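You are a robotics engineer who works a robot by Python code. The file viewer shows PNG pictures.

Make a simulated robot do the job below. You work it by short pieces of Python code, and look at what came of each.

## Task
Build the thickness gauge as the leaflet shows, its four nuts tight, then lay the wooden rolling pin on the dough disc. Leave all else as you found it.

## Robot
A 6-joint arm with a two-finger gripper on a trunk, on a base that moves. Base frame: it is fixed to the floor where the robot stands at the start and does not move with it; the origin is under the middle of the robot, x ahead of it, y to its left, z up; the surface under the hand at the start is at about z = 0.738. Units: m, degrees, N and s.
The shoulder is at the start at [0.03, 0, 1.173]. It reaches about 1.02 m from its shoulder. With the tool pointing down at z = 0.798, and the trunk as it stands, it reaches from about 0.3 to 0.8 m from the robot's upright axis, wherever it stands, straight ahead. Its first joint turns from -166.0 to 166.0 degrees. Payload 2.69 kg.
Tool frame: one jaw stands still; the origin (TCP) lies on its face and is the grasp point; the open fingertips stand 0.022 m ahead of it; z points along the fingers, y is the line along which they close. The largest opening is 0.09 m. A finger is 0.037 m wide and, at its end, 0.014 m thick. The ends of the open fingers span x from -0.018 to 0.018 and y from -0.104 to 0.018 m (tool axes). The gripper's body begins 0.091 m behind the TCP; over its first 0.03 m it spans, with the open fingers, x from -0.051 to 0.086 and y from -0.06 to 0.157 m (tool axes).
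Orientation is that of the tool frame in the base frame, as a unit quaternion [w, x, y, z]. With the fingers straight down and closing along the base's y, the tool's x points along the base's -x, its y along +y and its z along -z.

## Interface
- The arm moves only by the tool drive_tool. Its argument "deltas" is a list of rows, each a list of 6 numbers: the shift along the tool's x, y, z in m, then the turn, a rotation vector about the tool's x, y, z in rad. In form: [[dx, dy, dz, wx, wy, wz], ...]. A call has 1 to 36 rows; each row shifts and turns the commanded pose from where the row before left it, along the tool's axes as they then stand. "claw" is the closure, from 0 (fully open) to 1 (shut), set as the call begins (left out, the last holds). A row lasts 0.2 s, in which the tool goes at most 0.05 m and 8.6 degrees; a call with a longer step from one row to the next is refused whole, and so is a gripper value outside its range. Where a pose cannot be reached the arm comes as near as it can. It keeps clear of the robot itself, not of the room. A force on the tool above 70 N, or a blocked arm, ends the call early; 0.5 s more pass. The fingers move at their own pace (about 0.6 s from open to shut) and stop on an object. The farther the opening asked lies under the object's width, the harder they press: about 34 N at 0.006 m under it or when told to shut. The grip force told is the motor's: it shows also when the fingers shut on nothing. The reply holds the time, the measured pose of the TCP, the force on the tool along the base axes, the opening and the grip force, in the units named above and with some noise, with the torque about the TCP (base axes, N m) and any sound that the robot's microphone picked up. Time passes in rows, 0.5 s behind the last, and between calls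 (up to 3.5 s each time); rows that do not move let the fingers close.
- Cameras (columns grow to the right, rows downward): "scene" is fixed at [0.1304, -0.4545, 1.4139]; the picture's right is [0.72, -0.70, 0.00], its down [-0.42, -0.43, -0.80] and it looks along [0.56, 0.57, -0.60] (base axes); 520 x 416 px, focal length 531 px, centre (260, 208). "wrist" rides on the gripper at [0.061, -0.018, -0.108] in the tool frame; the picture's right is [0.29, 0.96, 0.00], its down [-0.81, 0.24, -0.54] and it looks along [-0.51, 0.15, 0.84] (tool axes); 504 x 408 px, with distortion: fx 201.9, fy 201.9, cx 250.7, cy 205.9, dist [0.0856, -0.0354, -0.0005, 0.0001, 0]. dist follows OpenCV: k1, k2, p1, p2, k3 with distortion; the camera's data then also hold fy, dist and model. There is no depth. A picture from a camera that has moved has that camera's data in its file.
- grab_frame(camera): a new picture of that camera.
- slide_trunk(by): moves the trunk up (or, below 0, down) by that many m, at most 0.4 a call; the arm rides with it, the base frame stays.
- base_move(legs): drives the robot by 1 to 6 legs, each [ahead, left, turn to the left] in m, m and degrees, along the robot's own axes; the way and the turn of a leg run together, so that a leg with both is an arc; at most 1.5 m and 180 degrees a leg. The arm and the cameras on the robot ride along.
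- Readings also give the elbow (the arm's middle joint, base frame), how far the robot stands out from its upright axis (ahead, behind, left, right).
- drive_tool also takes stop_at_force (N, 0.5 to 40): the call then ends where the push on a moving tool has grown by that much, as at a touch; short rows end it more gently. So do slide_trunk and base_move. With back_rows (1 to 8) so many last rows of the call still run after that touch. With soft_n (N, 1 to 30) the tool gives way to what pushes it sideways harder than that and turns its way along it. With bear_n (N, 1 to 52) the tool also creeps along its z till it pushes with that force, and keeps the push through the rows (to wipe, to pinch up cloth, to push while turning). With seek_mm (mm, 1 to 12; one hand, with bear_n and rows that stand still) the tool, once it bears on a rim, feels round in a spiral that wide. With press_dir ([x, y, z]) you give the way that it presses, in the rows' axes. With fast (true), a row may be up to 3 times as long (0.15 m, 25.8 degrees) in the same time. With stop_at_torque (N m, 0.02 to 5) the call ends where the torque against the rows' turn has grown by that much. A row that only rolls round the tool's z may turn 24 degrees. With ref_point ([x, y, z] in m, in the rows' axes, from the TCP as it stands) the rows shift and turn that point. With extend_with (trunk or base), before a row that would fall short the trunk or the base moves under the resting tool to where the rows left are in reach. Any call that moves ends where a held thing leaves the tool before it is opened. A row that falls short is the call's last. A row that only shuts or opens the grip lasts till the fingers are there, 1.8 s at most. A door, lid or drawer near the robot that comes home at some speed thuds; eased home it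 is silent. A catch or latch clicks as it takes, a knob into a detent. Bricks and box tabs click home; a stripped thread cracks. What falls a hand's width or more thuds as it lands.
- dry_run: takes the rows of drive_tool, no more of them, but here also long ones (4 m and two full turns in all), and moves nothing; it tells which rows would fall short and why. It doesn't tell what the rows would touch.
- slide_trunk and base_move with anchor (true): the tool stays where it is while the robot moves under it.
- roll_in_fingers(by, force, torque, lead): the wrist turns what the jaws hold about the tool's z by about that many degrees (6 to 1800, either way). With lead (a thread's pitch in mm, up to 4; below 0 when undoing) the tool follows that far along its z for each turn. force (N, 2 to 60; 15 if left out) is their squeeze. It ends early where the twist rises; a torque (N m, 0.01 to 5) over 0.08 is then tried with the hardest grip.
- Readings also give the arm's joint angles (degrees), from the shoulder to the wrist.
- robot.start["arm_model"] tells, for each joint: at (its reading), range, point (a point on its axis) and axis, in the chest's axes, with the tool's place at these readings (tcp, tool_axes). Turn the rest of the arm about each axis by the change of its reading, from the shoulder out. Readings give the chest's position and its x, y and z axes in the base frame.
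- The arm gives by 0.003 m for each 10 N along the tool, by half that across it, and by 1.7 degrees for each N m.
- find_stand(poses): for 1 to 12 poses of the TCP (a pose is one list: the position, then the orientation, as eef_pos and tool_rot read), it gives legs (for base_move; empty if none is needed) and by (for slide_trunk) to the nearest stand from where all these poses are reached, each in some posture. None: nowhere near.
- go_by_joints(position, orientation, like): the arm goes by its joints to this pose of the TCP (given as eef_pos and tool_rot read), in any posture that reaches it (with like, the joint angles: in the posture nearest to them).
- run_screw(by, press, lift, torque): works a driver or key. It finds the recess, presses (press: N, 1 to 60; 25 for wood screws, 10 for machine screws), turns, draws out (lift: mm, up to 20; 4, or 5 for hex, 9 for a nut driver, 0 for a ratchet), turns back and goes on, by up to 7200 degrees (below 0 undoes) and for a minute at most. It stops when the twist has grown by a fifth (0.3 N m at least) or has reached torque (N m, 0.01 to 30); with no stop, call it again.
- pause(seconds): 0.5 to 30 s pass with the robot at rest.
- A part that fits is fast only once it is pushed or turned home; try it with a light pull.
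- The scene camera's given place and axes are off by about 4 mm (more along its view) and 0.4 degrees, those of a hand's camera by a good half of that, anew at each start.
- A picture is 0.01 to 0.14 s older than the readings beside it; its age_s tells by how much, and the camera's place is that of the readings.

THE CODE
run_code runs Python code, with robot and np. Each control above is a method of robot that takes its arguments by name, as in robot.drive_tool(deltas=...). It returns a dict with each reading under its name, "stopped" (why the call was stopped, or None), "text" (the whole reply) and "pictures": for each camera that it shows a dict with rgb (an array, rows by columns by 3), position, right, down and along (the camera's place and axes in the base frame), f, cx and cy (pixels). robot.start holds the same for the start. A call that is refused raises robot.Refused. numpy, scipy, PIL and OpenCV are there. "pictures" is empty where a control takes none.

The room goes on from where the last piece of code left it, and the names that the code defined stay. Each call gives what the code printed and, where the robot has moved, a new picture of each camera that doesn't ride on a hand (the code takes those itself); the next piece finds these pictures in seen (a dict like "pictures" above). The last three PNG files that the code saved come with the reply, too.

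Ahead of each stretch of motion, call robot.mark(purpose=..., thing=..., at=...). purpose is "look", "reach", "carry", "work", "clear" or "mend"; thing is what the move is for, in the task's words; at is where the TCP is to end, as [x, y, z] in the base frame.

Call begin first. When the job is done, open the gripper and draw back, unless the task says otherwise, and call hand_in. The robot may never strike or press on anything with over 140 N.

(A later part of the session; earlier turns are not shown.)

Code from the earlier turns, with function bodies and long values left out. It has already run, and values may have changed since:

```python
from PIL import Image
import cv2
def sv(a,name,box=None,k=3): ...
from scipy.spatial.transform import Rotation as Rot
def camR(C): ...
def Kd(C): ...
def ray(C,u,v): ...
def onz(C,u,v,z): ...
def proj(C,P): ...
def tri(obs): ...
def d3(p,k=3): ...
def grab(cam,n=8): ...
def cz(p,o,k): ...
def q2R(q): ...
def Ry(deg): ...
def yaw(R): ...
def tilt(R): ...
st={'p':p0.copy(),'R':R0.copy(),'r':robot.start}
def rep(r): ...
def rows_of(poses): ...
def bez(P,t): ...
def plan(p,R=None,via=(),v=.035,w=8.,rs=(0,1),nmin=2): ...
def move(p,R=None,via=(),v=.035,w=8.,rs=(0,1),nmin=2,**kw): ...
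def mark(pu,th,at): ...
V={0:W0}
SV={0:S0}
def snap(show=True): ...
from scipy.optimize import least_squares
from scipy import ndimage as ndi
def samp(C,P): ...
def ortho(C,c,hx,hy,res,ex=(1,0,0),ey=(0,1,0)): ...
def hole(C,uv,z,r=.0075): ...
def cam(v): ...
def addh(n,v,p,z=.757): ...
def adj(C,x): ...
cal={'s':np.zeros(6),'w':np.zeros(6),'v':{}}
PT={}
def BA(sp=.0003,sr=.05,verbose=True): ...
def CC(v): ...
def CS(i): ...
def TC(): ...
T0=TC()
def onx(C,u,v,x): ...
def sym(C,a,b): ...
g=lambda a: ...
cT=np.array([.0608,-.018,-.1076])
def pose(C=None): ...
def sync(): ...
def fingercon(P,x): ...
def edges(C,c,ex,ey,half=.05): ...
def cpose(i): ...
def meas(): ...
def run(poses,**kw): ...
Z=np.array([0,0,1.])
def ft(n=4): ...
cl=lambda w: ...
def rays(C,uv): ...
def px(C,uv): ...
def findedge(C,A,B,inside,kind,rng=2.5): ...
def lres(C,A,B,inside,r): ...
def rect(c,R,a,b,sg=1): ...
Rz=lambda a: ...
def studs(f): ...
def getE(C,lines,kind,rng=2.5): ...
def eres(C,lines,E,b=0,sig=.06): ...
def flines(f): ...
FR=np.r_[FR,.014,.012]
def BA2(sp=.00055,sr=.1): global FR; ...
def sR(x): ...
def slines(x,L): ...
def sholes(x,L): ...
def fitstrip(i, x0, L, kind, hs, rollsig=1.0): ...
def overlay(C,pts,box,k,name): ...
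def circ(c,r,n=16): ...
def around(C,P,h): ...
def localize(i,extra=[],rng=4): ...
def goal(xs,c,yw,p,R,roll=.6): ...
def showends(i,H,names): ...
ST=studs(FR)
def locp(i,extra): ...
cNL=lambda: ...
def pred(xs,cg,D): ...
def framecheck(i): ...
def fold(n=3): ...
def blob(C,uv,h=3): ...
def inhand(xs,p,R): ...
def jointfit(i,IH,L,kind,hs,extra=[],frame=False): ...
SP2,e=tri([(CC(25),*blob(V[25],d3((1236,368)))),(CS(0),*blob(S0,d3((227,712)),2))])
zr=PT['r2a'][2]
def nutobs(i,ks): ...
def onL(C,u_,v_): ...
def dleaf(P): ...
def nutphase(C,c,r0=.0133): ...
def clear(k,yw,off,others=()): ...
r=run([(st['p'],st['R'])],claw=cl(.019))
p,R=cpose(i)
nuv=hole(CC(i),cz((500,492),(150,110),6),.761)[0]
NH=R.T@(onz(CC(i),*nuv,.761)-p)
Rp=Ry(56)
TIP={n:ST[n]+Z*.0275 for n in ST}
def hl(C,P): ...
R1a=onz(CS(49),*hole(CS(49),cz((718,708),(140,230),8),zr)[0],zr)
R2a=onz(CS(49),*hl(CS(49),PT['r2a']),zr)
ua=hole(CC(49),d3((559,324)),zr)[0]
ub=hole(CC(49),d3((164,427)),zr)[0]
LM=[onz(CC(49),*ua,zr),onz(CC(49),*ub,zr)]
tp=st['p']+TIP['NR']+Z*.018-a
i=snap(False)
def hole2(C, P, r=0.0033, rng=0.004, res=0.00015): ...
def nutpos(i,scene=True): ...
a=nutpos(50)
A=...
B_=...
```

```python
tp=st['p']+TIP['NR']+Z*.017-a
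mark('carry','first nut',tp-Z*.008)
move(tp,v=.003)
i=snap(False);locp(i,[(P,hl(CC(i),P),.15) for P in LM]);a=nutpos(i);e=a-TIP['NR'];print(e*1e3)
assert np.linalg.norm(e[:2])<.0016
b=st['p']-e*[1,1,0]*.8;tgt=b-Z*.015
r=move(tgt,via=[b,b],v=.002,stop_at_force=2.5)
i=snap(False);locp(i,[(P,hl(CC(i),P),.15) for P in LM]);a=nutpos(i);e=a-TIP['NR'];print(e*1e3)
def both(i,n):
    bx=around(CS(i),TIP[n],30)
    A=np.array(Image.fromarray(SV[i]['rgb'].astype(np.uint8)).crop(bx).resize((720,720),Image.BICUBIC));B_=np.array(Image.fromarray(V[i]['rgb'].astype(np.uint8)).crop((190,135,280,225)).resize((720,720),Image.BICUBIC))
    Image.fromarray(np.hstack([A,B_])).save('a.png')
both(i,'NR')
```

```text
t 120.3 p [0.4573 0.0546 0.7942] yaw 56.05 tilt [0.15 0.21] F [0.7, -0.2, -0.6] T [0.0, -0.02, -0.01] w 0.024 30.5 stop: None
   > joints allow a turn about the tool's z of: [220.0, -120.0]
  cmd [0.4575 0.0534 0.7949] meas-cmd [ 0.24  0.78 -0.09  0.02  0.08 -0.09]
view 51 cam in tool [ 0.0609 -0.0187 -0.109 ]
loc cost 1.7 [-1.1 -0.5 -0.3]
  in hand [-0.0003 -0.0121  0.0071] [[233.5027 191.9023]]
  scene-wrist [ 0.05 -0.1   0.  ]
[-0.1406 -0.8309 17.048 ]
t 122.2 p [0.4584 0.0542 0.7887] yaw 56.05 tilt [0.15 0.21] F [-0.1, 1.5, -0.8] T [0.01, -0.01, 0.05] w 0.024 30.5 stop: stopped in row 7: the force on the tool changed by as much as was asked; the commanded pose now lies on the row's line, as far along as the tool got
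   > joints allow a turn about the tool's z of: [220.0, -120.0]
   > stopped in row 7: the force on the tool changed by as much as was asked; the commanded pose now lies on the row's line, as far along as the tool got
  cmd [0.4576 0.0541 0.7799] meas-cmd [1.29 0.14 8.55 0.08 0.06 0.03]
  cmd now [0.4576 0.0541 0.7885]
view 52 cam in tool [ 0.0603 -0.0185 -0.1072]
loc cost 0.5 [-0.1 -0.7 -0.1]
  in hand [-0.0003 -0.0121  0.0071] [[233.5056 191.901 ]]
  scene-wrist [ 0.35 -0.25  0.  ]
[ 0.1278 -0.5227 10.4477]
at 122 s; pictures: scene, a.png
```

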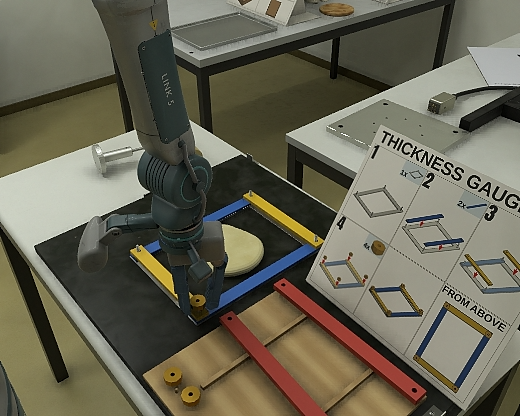

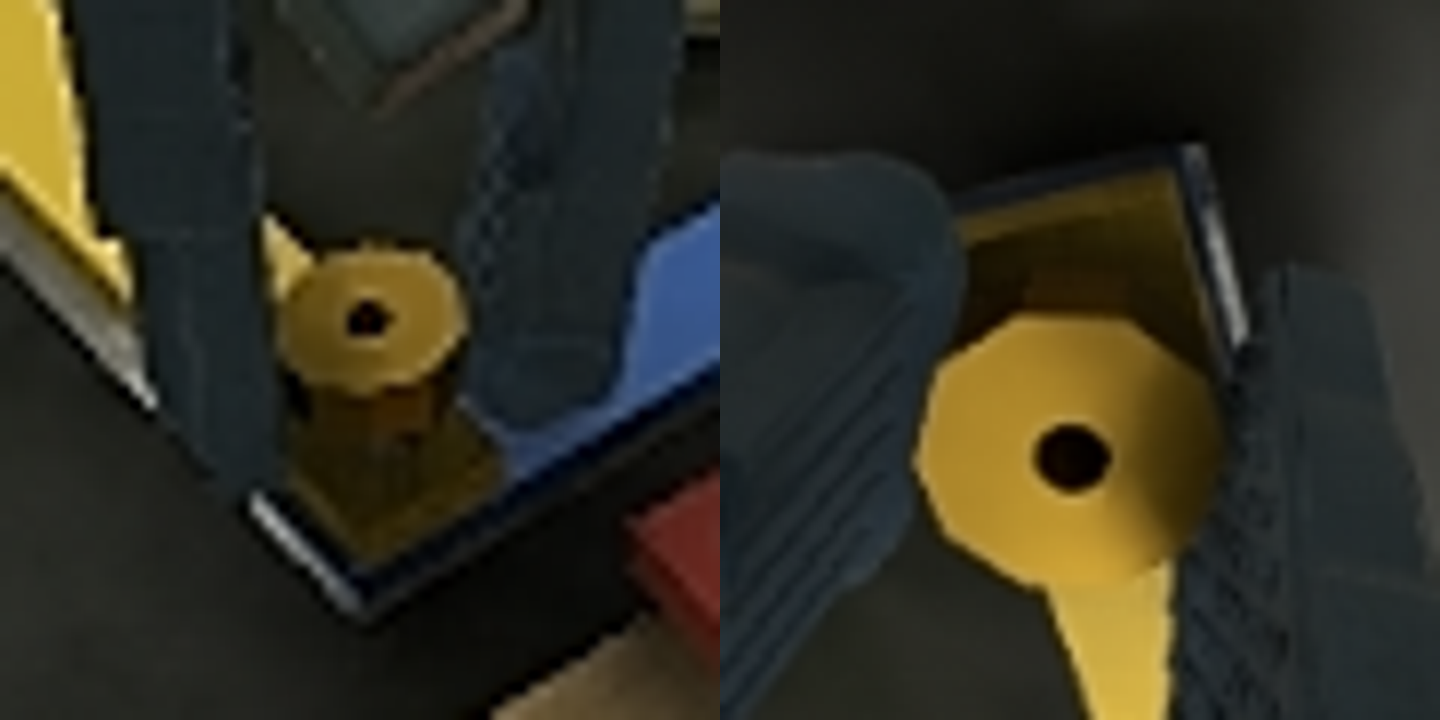

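```python
mark('work','first nut',st['p']-Z*.001)
r=robot.roll_in_fingers(by=360,force=15,lead=1.0);rep(r);print(r['text'])
def nutfit(i):
    # triangulate the nut's top hole from both cameras
    p,R=cpose(i);P=p+R@NH;a=hole2(CC(i),P,rng=.008);b=hole2(CS(i),a,rng=.005)
    Q,e=tri([(CC(i),*proj(CC(i),a)[0]),(CS(i),*proj(CS(i),b)[0])]);return Q,a,e
i=snap();both(i,'NR')
```

```text
t 142.2 p [0.4648 0.047  0.7966] yaw 37.34 tilt [ 0.4  -0.11] F [0.5, -0.5, 1.9] T [0.03, 0.0, 0.02] w 0.0899 0.1 stop: the force on the tool changed by as much as was asked; the commanded pose is now the measured one
   > stopped: the force on the tool changed by as much as was asked; the commanded pose is now the measured one
   > fingers rolled: 200.0
   > strokes: 2
clock: 142.2
eef_pos: [0.4648, 0.047, 0.7966]
tool_rot: [0.002, -0.32, 0.947, 0.003]
wrist_force: [0.5, -0.5, 1.9]
torque: [0.03, 0.0, 0.02]
gripper_width: 0.0899
finger_force: 0.1
joint angles: [-6.1, 50.4, 0.0, 121.0, 2.2, 8.3, -33.4]
elbow: [0.3686, 0.0352, 1.3998]
trunk travel left (down, up): [-0.242, 0.298]
robot x, y, heading: [0.0003, 0.001, -0.2]
stands out: [0.544, 0.27, 0.27, 0.27]
chest position: [0.0035, 0.0003, 1.172]
chest axes: [[1.0, 0.0, -0.0032], [0.0, 1.0, -0.0003], [0.0032, 0.0003, 1.0]]
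stopped: the force on the tool changed by as much as was asked; the commanded pose is now the measured one
fingers rolled: 200.0
strokes: 2
view 53 cam in tool [ 0.06   -0.0178 -0.1081]
at 142 s; pictures: scene, w.png, a.png
```

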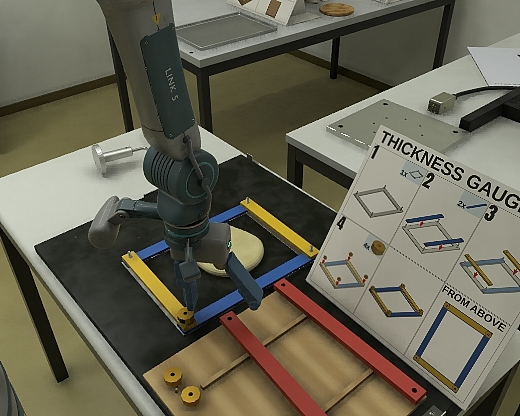

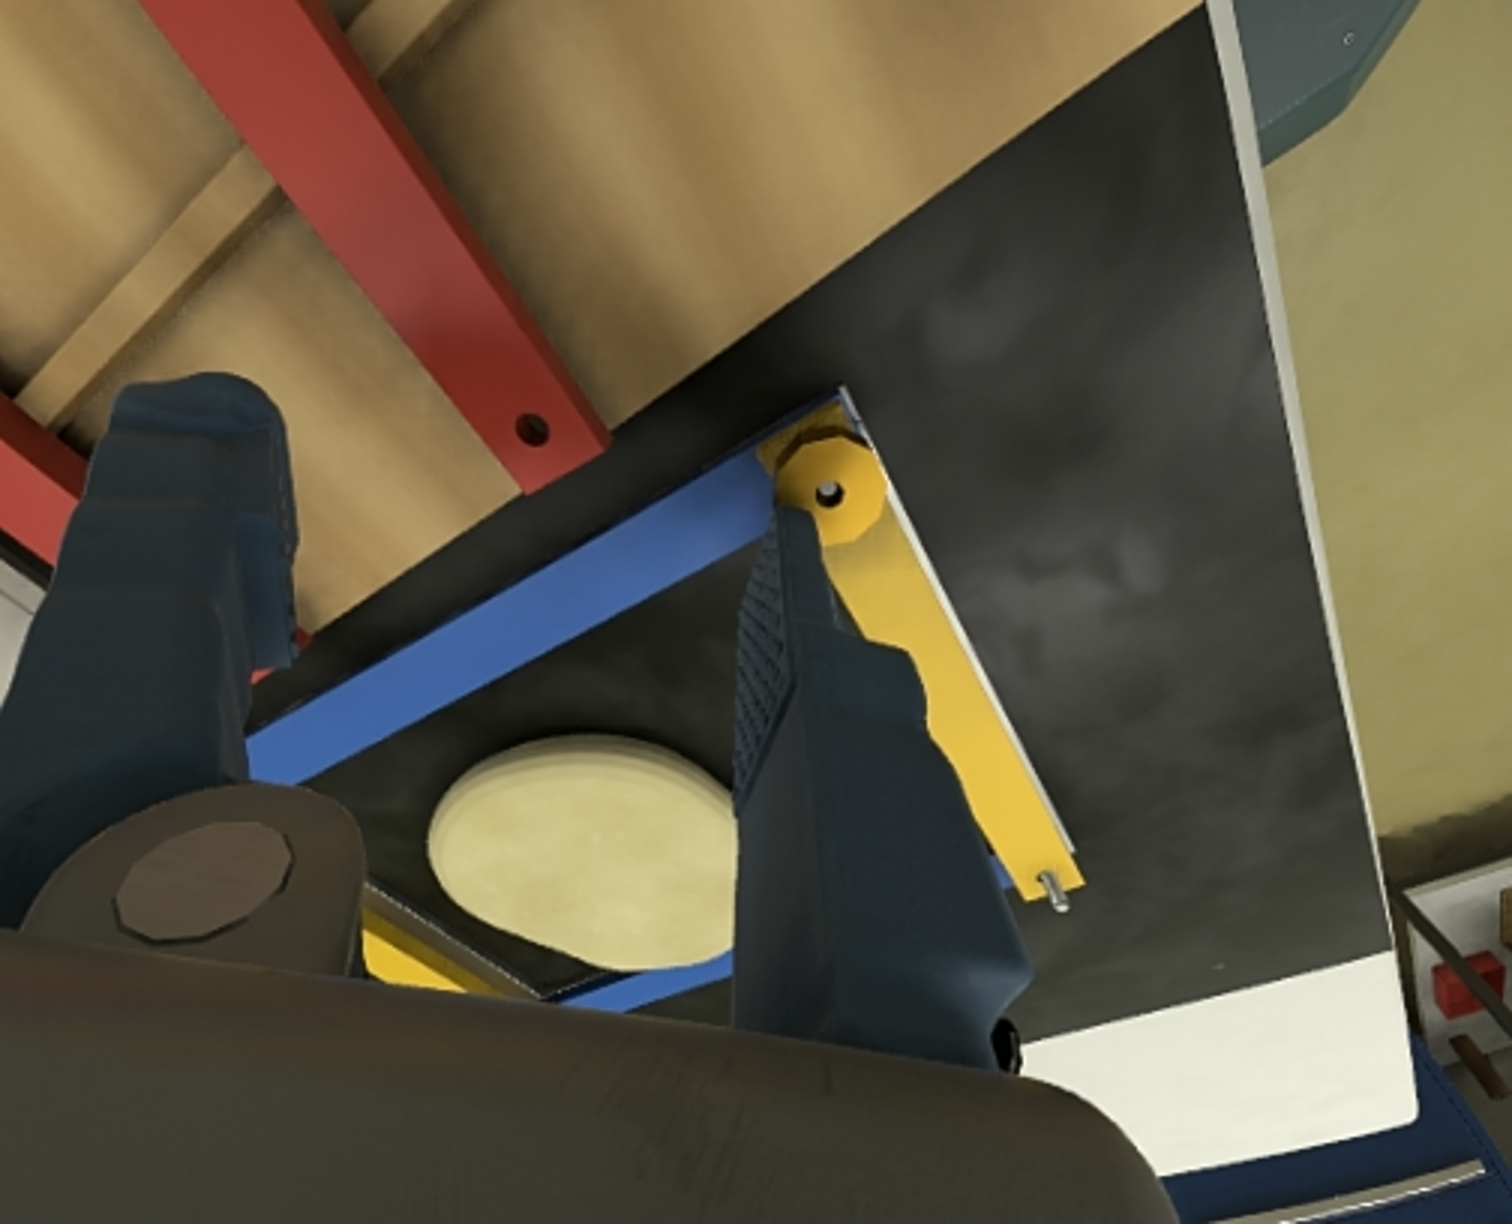

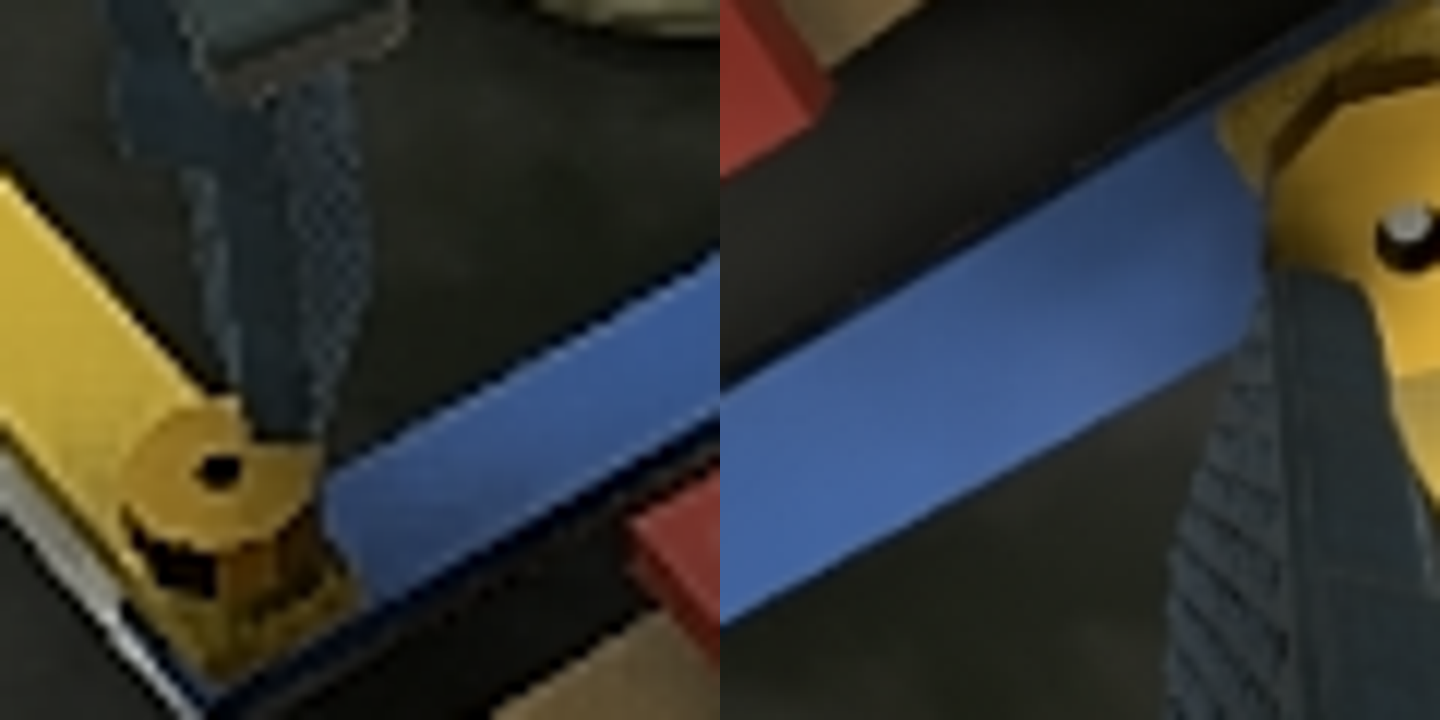

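```python
locp(53,[(LM[0],hole(CC(53),d3((532,430)),zr)[0],.15),(SP2,blob(V[53],d3((1218,967)),2),1.)])
sv(np.hstack([SV[k]['rgb'][175:345,110:340] for k in (45,53)]),'b.png',None,3.4)
sv(np.hstack([SV[53]['rgb'][y:y+30,x:x+30] for x,y in [(171,302),(115,240),(231,186),(298,232)]]),'c.png',None,13)
sv(np.hstack([V[53]['rgb'][120:190,240:310],V[53]['rgb'][255:325,310:380]]),'a.png',None,11)
```

```text
loc cost 0.5 [-0.3 -0.2  0.2]
at 142 s; pictures: b.png, c.png, a.png
```

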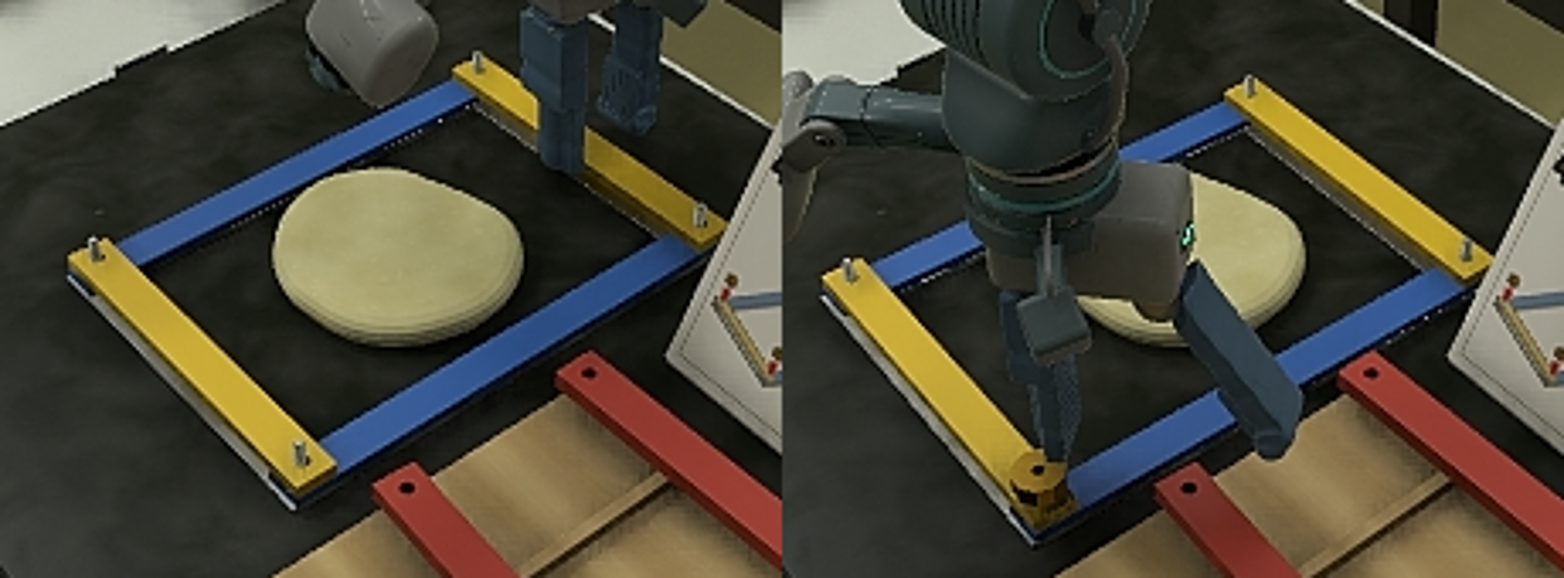

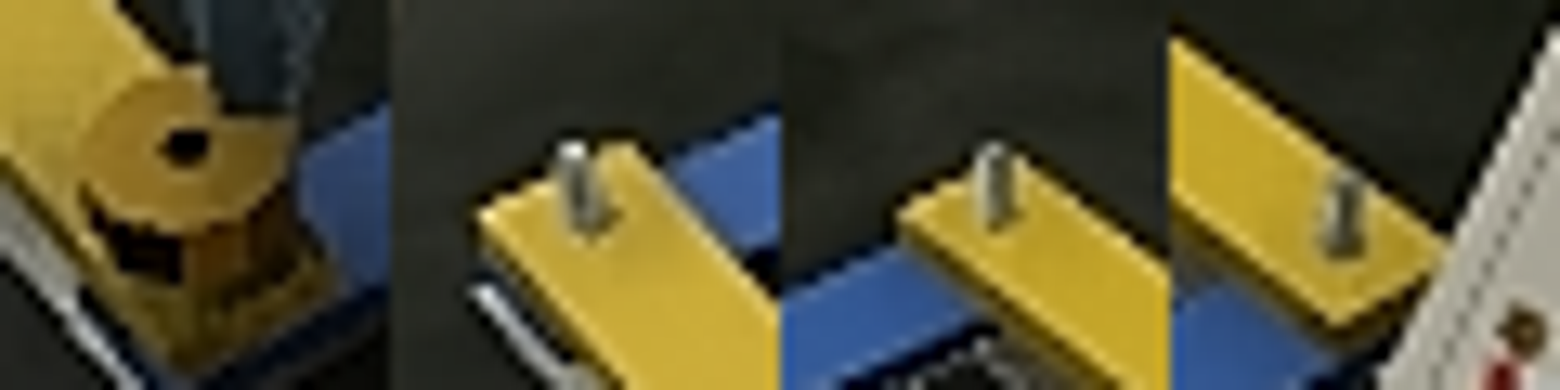

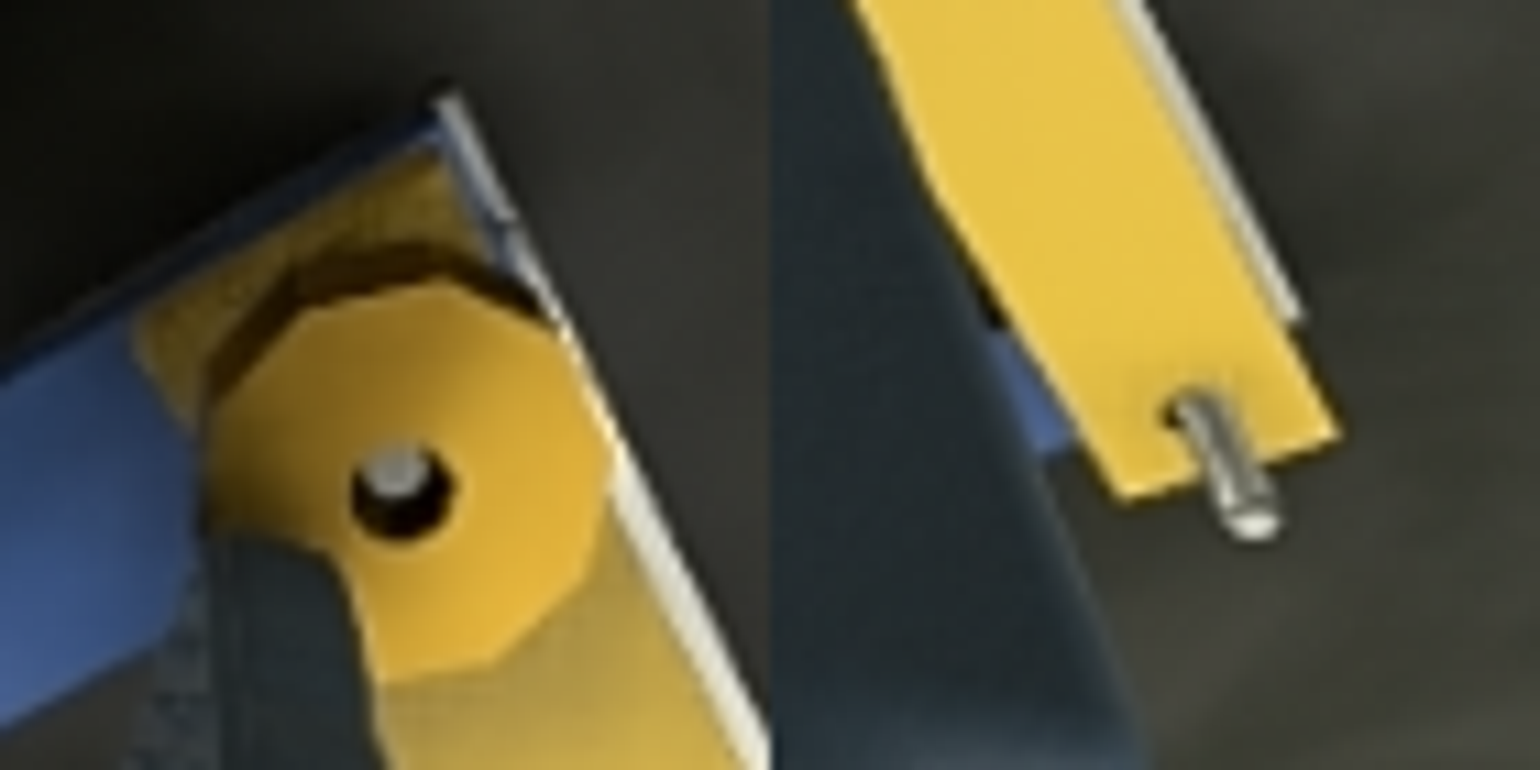

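```python
FR0=FR.copy();ST0=dict(ST)
def fitframe(obs):
    global FR,ST,TIP
    def mk(x): f=FR0.copy();f[[0,1,3]]=x;return f
    def f(x):
        s=studs(mk(x));return np.concatenate([(proj(C,s[n]+Z*.0275)[0]-uv)/sd for C,n,uv,sd in obs])
    s=least_squares(f,FR[[0,1,3]],x_scale=.001,loss='soft_l1');FR=mk(s.x);ST=studs(FR);TIP={n:ST[n]+Z*.0275 for n in ST}
    print('frame moved',(FR-FR0)[:2]*1e3,np.degrees((FR-FR0)[3]).round(2),'res',s.fun.round(1),{n:((ST[n]-ST0[n])[:2]*1e3).round(1) for n in ST})
fitframe([(CS(53),'NL',cz((182,150),(115,240),13),.4),(CC(53),'NL',cz((482,524),(310,255),11),.3),(CC(53),'NR',cz((396,470),(240,120),11),.3),(CS(53),'FL',cz((213,150),(231,186),13),.4),(CS(53),'FR',cz((175,182),(298,232),13),.4)])
hu=cz((404,492),(240,120),11)
print(tri([(CC(53),*hu),(CS(53),*cz((184,145),(171,302),13))]),TIP['NR'],cpose(53)[0])
for z in (.773,.774,.775): print(z,(onz(CC(53),*hu,z)-onz(CC(53),*cz((396,470),(240,120),11),TIP['NR'][2]))*1e3,nutphase(CC(53),onz(CC(53),*hu,z)))
```

```text
frame moved [-24.1134  -9.4679] -2.21 res [ 0.4 -0.1  1.6  3.1 -0.2 -0.4  1.  -0.1  0.3 -0.6] {'NR': array([-27.4,  -4. ]), 'FR': array([-28.3, -14.4]), 'NL': array([-20. ,  -4.6]), 'FL': array([-20.8, -15. ])}
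(array([0.4411, 0.0433, 0.776 ]), [array([0.2, 0. ]), array([0.1, 0. ])]) [0.4414 0.0436 0.7706] [0.4655 0.0468 0.7965]
0.773 [0.0805 0.6334 2.3846] [  0.2   0.   13.   29.8 185.3]
0.774 [-0.0433  0.2416  3.3846] [  0.2   0.   12.9  29.7 184.3]
0.775 [-0.1671 -0.1503  4.3846] [  0.2   0.   12.8  29.7 186.7]
at 142 s; pictures: none, as the robot has not moved
```

```python
def toolcam(i):
    T=adj(T0,cal['w']);T['rgb']=V[i]['rgb'];T['position']=T['position']+cT-T0['position'];return T
def nutrel(i,guess,rng=.005):
    T=toolcam(i);P=hole2(T,np.array(guess,float),rng=rng)
    for it in range(2):
        q=nutphase2(T,P);c=P+np.r_[q[:2],0];P=T['position']+(c-T['position'])*.01287/q[2]
    h=hole2(T,P,rng=.002);ph=(np.degrees(q[3])+18)%36-18
    print('  nut in tool',(P*1e3).round(2),'hole off',((h-P)[:2]*1e3).round(2),'flat off %.1f'%((ph-18+18)%36-18),'cost %.0f'%q[4]);return P,(ph-18+18)%36-18
def nutphase2(C,c,r0=.0132):
    a=np.radians(np.arange(0,360,2.));rr=np.arange(r0-.0022,r0+.0022,.00005)
    P=c+rr[None,:,None]*np.c_[np.cos(a),np.sin(a),0*a][:,None,:];im=samp(C,P)
    gq=np.linalg.norm(ndi.gaussian_filter1d(im,6,axis=1,order=1),axis=2);r=rr[gq.argmax(1)];w=np.clip(gq.max(1)/2.,0,1)
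    def f(x):
        ph=(a-x[3]+np.pi/10)%(np.pi/5)-np.pi/10;return w*(x[2]/np.cos(ph)+x[0]*np.cos(a)+x[1]*np.sin(a)-r)/.00015
    s=min([least_squares(f,[0,0,.0129,t],x_scale=[.001]*3+[.1],loss='cauchy') for t in np.radians([0,9,18,27])],key=lambda s:s.cost)
    return np.r_[s.x,s.cost]
for k in (47,48,50,52): nutrel(k,NH)
st['p'],st['R']=cpose(53)
Rg=Ry(119.7);nt=np.r_[TIP['NR'][:2],.7747]
tgt=nt+Rg[:,1]*.0165;tgt[2]=.801
mark('mend','first nut',tgt)
move(tgt,Rg,via=[st['p']+Z*.012,tgt+Z*.008],rs=(.15,1),claw=cl(.036))
i=snap(False);P,ph=nutrel(i,[0,-.0165,.0263]);sv(V[i]['rgb'],'w.png',(150,110,320,260),6)
```

```text
nut in tool [ -0.5  -12.56   7.42] hole off [0. 0.] flat off 3.8 cost 21
  nut in tool [ -0.58 -12.11   7.6 ] hole off [0. 0.] flat off 4.4 cost 44
  nut in tool [ -0.53 -12.04   7.45] hole off [0. 0.] flat off 4.3 cost 76
  nut in tool [ -0.49 -12.02   7.36] hole off [ 0.   -0.15] flat off 4.3 cost 67
t 145.7 p [0.4262 0.0374 0.8014] yaw 119.59 tilt [0.31 0.08] F [-0.3, -0.5, 0.1] T [0.0, -0.03, -0.03] w 0.0356 0.1 stop: None
   > joints allow a turn about the tool's z of: [300.0, -60.0]
  cmd [0.4271 0.0354 0.801 ] meas-cmd [-1.31  2.34  0.77  0.35 -0.04 -0.1 ]
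view 54 cam in tool [ 0.0597 -0.0174 -0.1084]
  nut in tool [  0.94 -16.64  26.78] hole off [0. 0.] flat off 0.3 cost 18
at 146 s; pictures: scene, w.png
```

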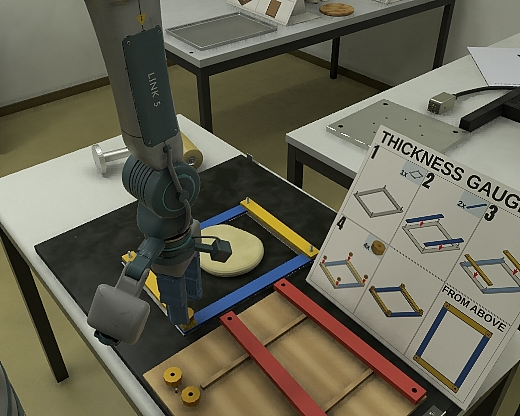

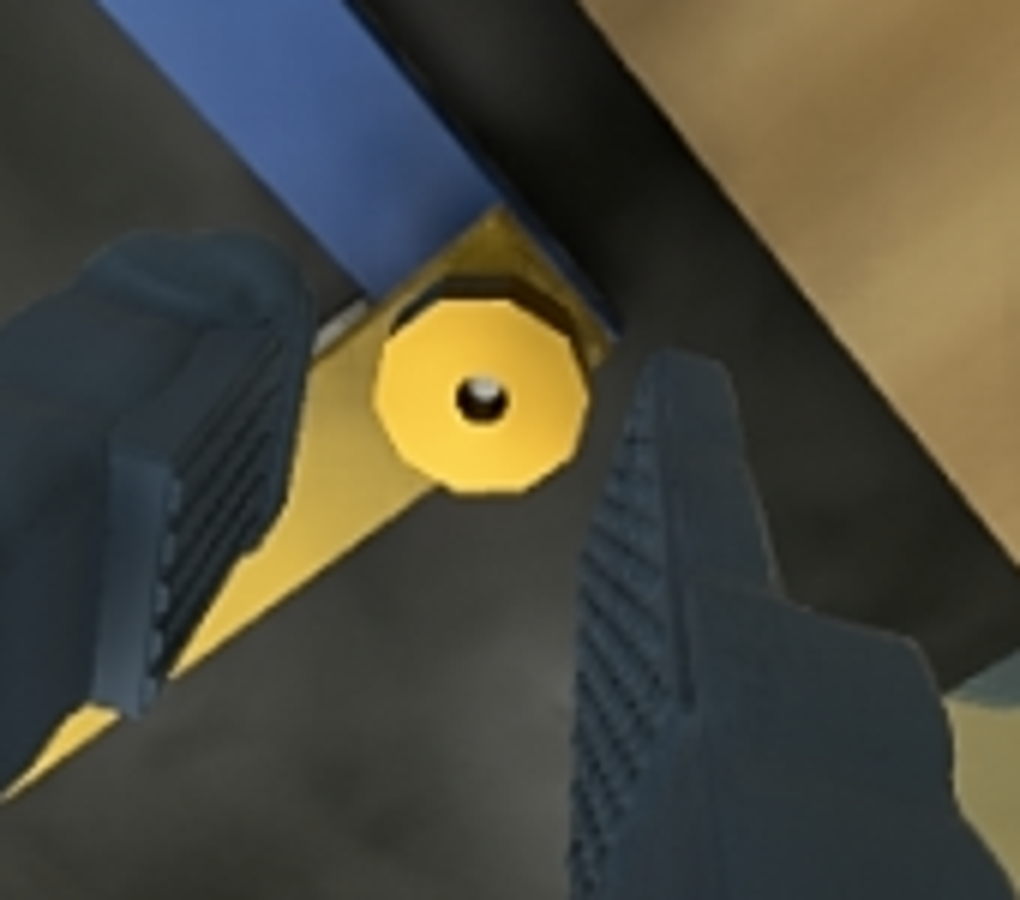

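```python
st['R']=Rot.from_rotvec(np.radians([.3,0,-.1])).as_matrix()@st['R']
st['p']=np.r_[nt[:2],.7747]-st['R']@P
tgt=nt-Rg@np.array([0,-.0135,.0058])
mark('mend','first nut',tgt)
r=move(tgt,Rg,via=[tgt+Rg[:,1]*.003+Z*.003],v=.005,stop_at_force=4)
assert not r['stopped']
r=run([(st['p'],st['R'])],claw=cl(.021))
i=snap(False);P,ph=nutrel(i,[0,-.012,.006])
assert r['finger_force']>8
tgt=st['p']+(ST0['NR']-ST['NR'])
mark('mend','gauge frame',tgt)
move(tgt,v=.007,stop_at_force=12)
i=snap(False);P,ph=nutrel(i,[0,-.012,.006])
sv(np.hstack([SV[k]['rgb'][175:345,110:340] for k in (45,i)]),'b.png',None,3.4);sv(V[i]['rgb'],'w.png',(150,110,320,260),5)
```

```text
t 147.6 p [0.4287 0.0378 0.7814] yaw 119.59 tilt [0.31 0.08] F [0.4, -0.4, 0.3] T [0.04, 0.02, 0.02] w 0.0356 0.1 stop: None
   > joints allow a turn about the tool's z of: [300.0, -70.0]
  cmd [0.4297 0.0369 0.7805] meas-cmd [-0.55  1.31  1.46  0.29  0.   -0.11]
t 148.1 p [0.4304 0.0369 0.7801] yaw 119.59 tilt [0.27 0.24] F [2.7, 0.3, 0.3] T [-0.04, 0.06, 0.02] w 0.0255 17.4 stop: None
   > mean force: [0.93, 0.04, 0.12]
   > joints allow a turn about the tool's z of: [310.0, -60.0]
  cmd [0.4297 0.0369 0.7805] meas-cmd [ 0.71  0.05 -0.38  0.26  0.06 -0.03]
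view 55 cam in tool [ 0.0605 -0.0179 -0.1078]
  nut in tool [ -0.74 -13.06   5.13] hole off [0. 0.] flat off 0.4 cost 19
t 149.5 p [0.4353 0.0371 0.78  ] yaw 119.59 tilt [0.27 0.24] F [4.9, -1.4, 0.3] T [-0.02, -0.02, -0.06] w 0.0255 20.7 stop: stopped in row 4: the force on the tool changed by as much as was asked; the commanded pose now lies on the row's line, as far along as the tool got
   > joints allow a turn about the tool's z of: [300.0, -60.0]
   > stopped in row 4: the force on the tool changed by as much as was asked; the commanded pose now lies on the row's line, as far along as the tool got
  cmd [0.4571 0.0409 0.7805] meas-cmd [-21.66  -4.05  -0.52   0.22   0.11  -0.18]
  cmd now [0.4354 0.0377 0.7805]
view 56 cam in tool [ 0.0613 -0.0178 -0.1077]
  nut in tool [ -0.86 -12.94   5.03] hole off [0. 0.] flat off -2.5 cost 25
at 149 s; pictures: scene, b.png, w.png
```

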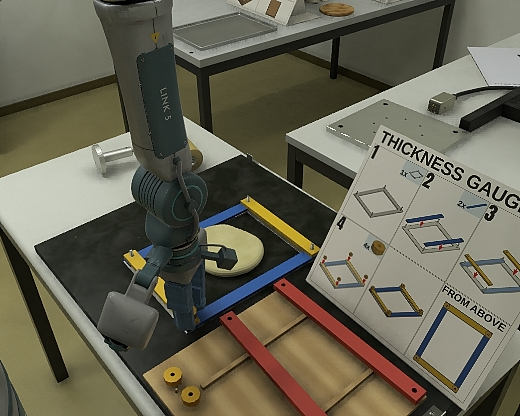

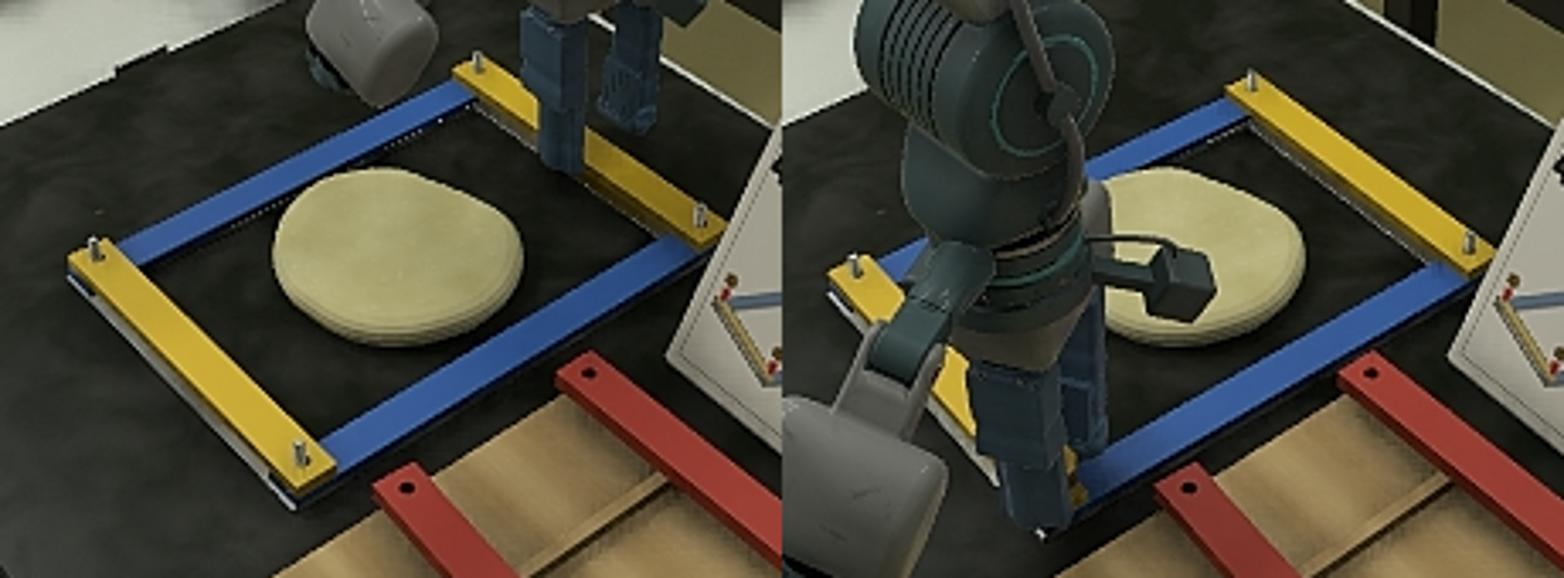

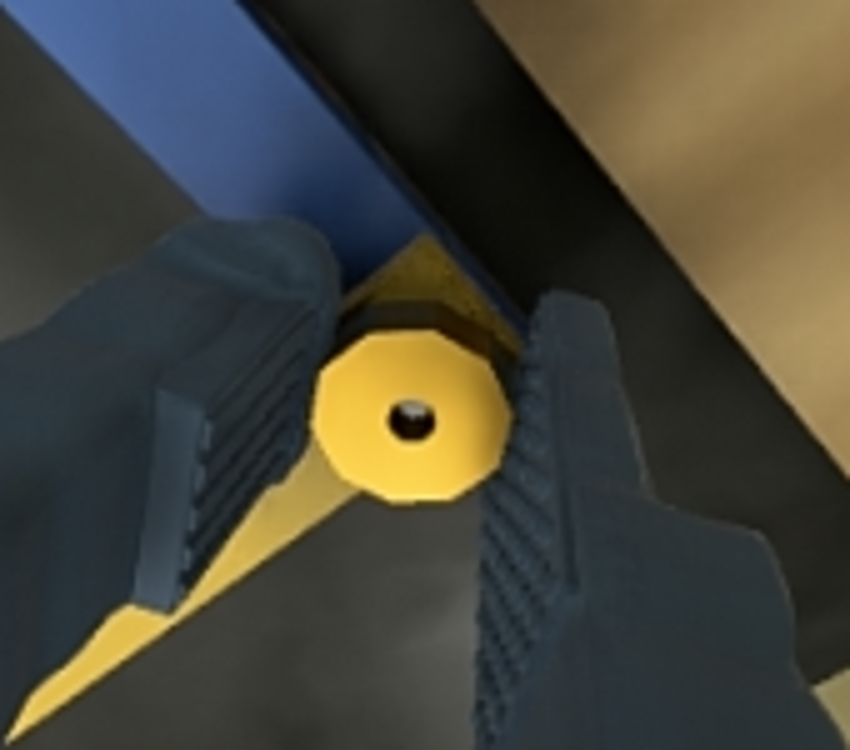

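```python
def roll(deg,ref,dz=0,step=24,shift0=None,shift1=None,**kw):
    """turn about the nut's axis (deg>0: clockwise from above)"""
    n=int(np.ceil(abs(deg)/step+.7));w=np.ones(n)
    if n>2: w[0]=w[-1]=.65
    w/=w.sum();rows=[[0,0,float(dz*k),0,0,float(np.radians(deg)*k)] for k in w]
    if shift0 is not None: rows=[[*map(float,shift0),0,0,0]]+rows
    if shift1 is not None: rows=rows+[[*map(float,shift1),0,0,0]]
    ref=np.array(ref,float);r=robot.drive_tool(deltas=rows,ref_point=[float(x) for x in ref],**kw);rep(r)
    R=st['R'];c=st['p']+R@ref
    if r['stopped']:
        import re
        k=int(re.search(r'row (\d+)',r['stopped']).group(1));a=np.degrees(sum(q[5] for q in rows[:k]))
        got=a+(yaw(R)-a-yaw(q2R(r['tool_rot']))+180)%360-180
        rows=[[0,0,dz*got/deg,0,0,np.radians(got)]];r['got']=got
    else: r['got']=deg
    for q in rows: c=c+R@np.array(q[:3]);R=R@Rot.from_rotvec(q[3:]).as_matrix()
    st['p'],st['R']=c-R@ref,R;meas();return r
mark('work','first nut',st['p'])
ref=[P[0],P[1],0]
sh=st['R'].T@np.array([.0009,-.0002,0])
try: r=roll(252,ref,dz=.0007,step=20,shift0=sh,stop_at_torque=.2)
except robot.Refused as e:
    print(e);r=roll(252,ref,step=20,shift0=sh+[0,0,.0003],stop_at_torque=.2)
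print(r['got'])
i=snap(False);P,ph=nutrel(i,[0,-.0125,.006]);sv(V[i]['rgb'],'w.png',(150,110,320,260),5)
```

```text
row 2 steps farther than a row can; nothing moved
Traceback (most recent call last):
  File "code80", line 24, in <module>
    print(e);r=roll(252,ref,step=20,shift0=sh+[0,0,.0003],stop_at_torque=.2)
               ~~~~^^^^^^^^^^^^^^^^^^^^^^^^^^^^^^^^^^^^^^^^^^^^^^^^^^^^^^^^^
  File "code80", line 9, in roll
    ref=np.array(ref,float);r=robot.drive_tool(deltas=rows,ref_point=[float(x) for x in ref],**kw);rep(r)
                              ~~~~~~~~~~~~~~~~^^^^^^^^^^^^^^^^^^^^^^^^^^^^^^^^^^^^^^^^^^^^^^^^^^^^
Refused: row 2 steps farther than a row can; nothing moved
at 149 s; pictures: scene
```

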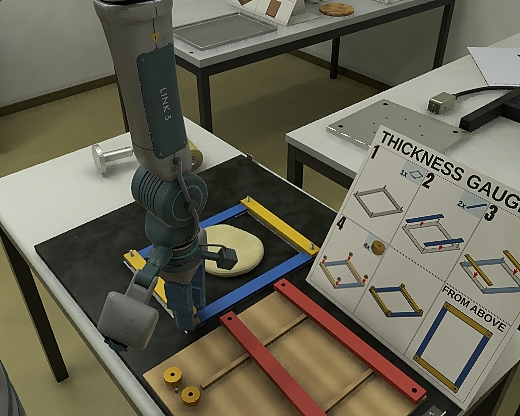

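```python
mark('work','first nut',st['p'])
r=roll(252,ref,dz=.0007,step=8.5,shift0=sh,stop_at_torque=.2)
print(r['got'])
i=snap(False);P,ph=nutrel(i,[0,-.0125,.006]);sv(V[i]['rgb'],'w.png',(150,110,320,260),5)
```

```text
t 156.3 p [0.4538 0.0372 0.7786] yaw -132.61 tilt [ 0.51 -0.03] F [-3.3, 0.6, -1.0] T [-0.08, -0.12, 0.07] w 0.0243 19.2 stop: None
   > joints allow a turn about the tool's z of: [40.0, -310.0]
  cmd [0.4572 0.0366 0.7798] meas-cmd [-4.1   0.43 -1.59  0.6   0.03 -0.28]
252
view 57 cam in tool [ 0.0596 -0.0186 -0.1069]
  nut in tool [  0.57 -12.3    4.83] hole off [0. 0.] flat off -13.4 cost 46
at 156 s; pictures: scene, w.png
```

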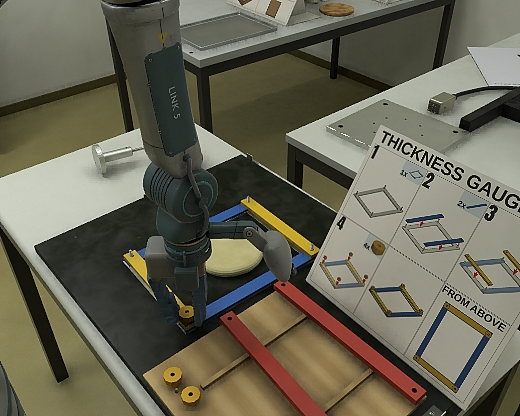

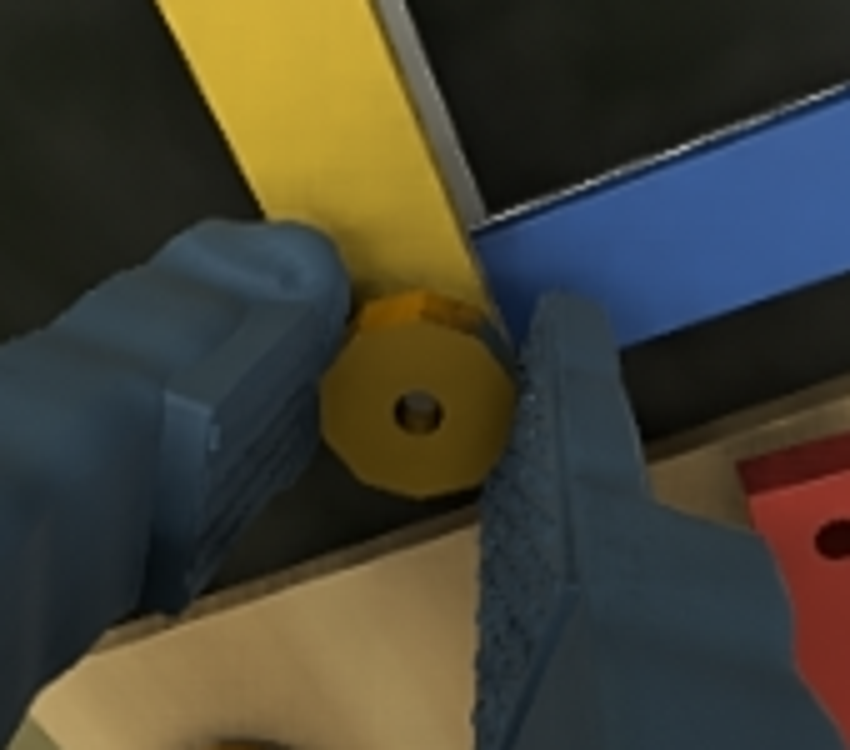

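```python
def roll(deg,ref,dz=0,step=8.5,pre=(),**kw):
    n=int(np.ceil(abs(deg)/step+.7));w=np.ones(n)
    if n>2: w[0]=w[-1]=.65
    w/=w.sum();rows=[[*map(float,s),0,0,0] for s in pre]+[[0,0,float(dz*k),0,0,float(np.radians(deg)*k)] for k in w]
    ref=np.array(ref,float);r=robot.drive_tool(deltas=rows,ref_point=[float(x) for x in ref],**kw);rep(r)
    R=st['R'];c=st['p']+R@ref;r['got']=deg
    if r['stopped']:
        import re
        m=re.search(r'row (\d+)',r['stopped']);k=int(m.group(1)) if m else len(rows);a=np.degrees(sum(q[5] for q in rows[:k]))
        r['got']=a+(yaw(R)-a-yaw(q2R(r['tool_rot']))+180)%360-180
        rows=rows[:len(pre)]+[[0,0,dz*r['got']/deg,0,0,np.radians(r['got'])]]
    for q in rows: c=c+R@np.array(q[:3]);R=R@Rot.from_rotvec(q[3:]).as_matrix()
    st['p'],st['R']=c-R@ref,R;st['p']=meas()[0];return r
def tipdepth(i,P):
    T=toolcam(i);best=[]
    for dd in np.arange(0,.007,.0001):
        a=np.radians(np.arange(110,251,10.));c=P+[0,0,dd];e=np.c_[np.cos(a),np.sin(a),0*a]
        best.append(((samp(T,c+e*.0018)-samp(T,c+e*.0027))[:,2].mean(),dd))
    return max(best)[1]
def look(guess):
    i=snap(False);P,ph=nutrel(i,guess);print('  top z %.4f  tip depth %.1f'%(st['p'][2]-P[2],tipdepth(i,P)*1e3));return i,P
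def back(P,deg):
    r=roll(-deg,[P[0],-.0168,0],step=17,pre=[[0,0,0],[0,P[1]+.0168,-.0005]],claw=cl(.034),fast=True)
    return look([P[0],-.0168,P[2]+.0005])
def regrip(P,z):
    tgt=st['p']+st['R']@np.r_[P[0],P[1]+.0132,0];tgt[2]=z
    run([(tgt,st['R'])]);r=run([(tgt,st['R'])],claw=cl(.020));assert r['finger_force']>8
    return look([0,-.0128,P[2]])
for k,g_ in ((54,[.001,-.0166,.0268]),(55,[0,-.013,.005]),(57,[0,-.0123,.005])): print(tipdepth(k,nutrel(k,g_)[0]))
st['p']=meas()[0]
i,P=back(P,252)
i,P=regrip(P,.7802)
r=roll(252,[P[0],P[1],0],dz=.0005,stop_at_torque=.2);print(r['got'])
i,P=look(P)
sv(np.hstack([V[k]['rgb'][165:225,205:265] for k in (55,57,i-1,i)]),'a.png',None,6.5)
```

```text
nut in tool [  0.94 -16.64  26.78] hole off [0. 0.] flat off 0.3 cost 19
0.0054
  nut in tool [ -0.74 -13.06   5.12] hole off [0. 0.] flat off 0.4 cost 19
0.005200000000000001
  nut in tool [  0.57 -12.3    4.82] hole off [0. 0.] flat off -13.4 cost 46
0.0046
  cmd [0.4572 0.0366 0.7798] meas-cmd [-4.1   0.43 -1.59  0.6   0.03 -0.28]
t 160.6 p [0.4307 0.0382 0.7801] yaw 119.90 tilt [0. 0.] F [-0.4, -0.3, 0.5] T [0.0, 0.03, -0.01] w 0.0342 0.1 stop: None
   > joints allow a turn about the tool's z of: [310.0, -60.0]
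  cmd [0.4295 0.0379 0.7787] meas-cmd [ 1.47  0.65  1.45  0.07 -0.04  0.27]
view 58 cam in tool [ 0.0605 -0.0188 -0.1077]
  nut in tool [  0.31 -15.84   6.19] hole off [0.15 0.  ] flat off -12.8 cost 19
  top z 0.7740  tip depth 4.6
t 161.1 p [0.4321 0.0392 0.7805] yaw 119.74 tilt [0. 0.] F [-1.0, -0.1, -1.3] T [-0.01, 0.01, -0.01] w 0.0342 0.0 stop: None
   > joints allow a turn about the tool's z of: [300.0, -60.0]
  cmd [0.4334 0.0396 0.7802] meas-cmd [-1.19  0.35 -0.18  0.04  0.02 -0.03]
t 162.2 p [0.4336 0.0393 0.7808] yaw 119.74 tilt [0.16 0.04] F [2.0, -0.6, 0.3] T [-0.08, 0.08, -0.03] w 0.0254 32.7 stop: None
   > mean force: [0.84, 0.37, 0.12]
   > joints allow a turn about the tool's z of: [300.0, -60.0]
  cmd [0.4334 0.0396 0.7802] meas-cmd [ 0.45 -0.37  0.41  0.08 -0.18 -0.01]
view 59 cam in tool [ 0.0609 -0.0181 -0.1075]
  nut in tool [ -0.1  -13.01   6.47] hole off [0. 0.] flat off -12.9 cost 18
  top z 0.7737  tip depth 4.6
t 168.8 p [0.4545 0.0373 0.7807] yaw -132.61 tilt [ 0.39 -0.33] F [2.8, 0.5, 0.4] T [0.05, 0.0, -0.06] w 0.0254 32.7 stop: None
   > joints allow a turn about the tool's z of: [40.0, -310.0]
  cmd [0.4544 0.0374 0.7797] meas-cmd [-0.95 -0.38  0.93  0.47 -0.36 -0.48]
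252
view 60 cam in tool [ 0.0589 -0.019  -0.1076]
  nut in tool [ -0.29 -12.92   6.71] hole off [0.15 0.  ] flat off -12.5 cost 50
  top z 0.7739  tip depth 4.3
at 169 s; pictures: scene, a.png
```

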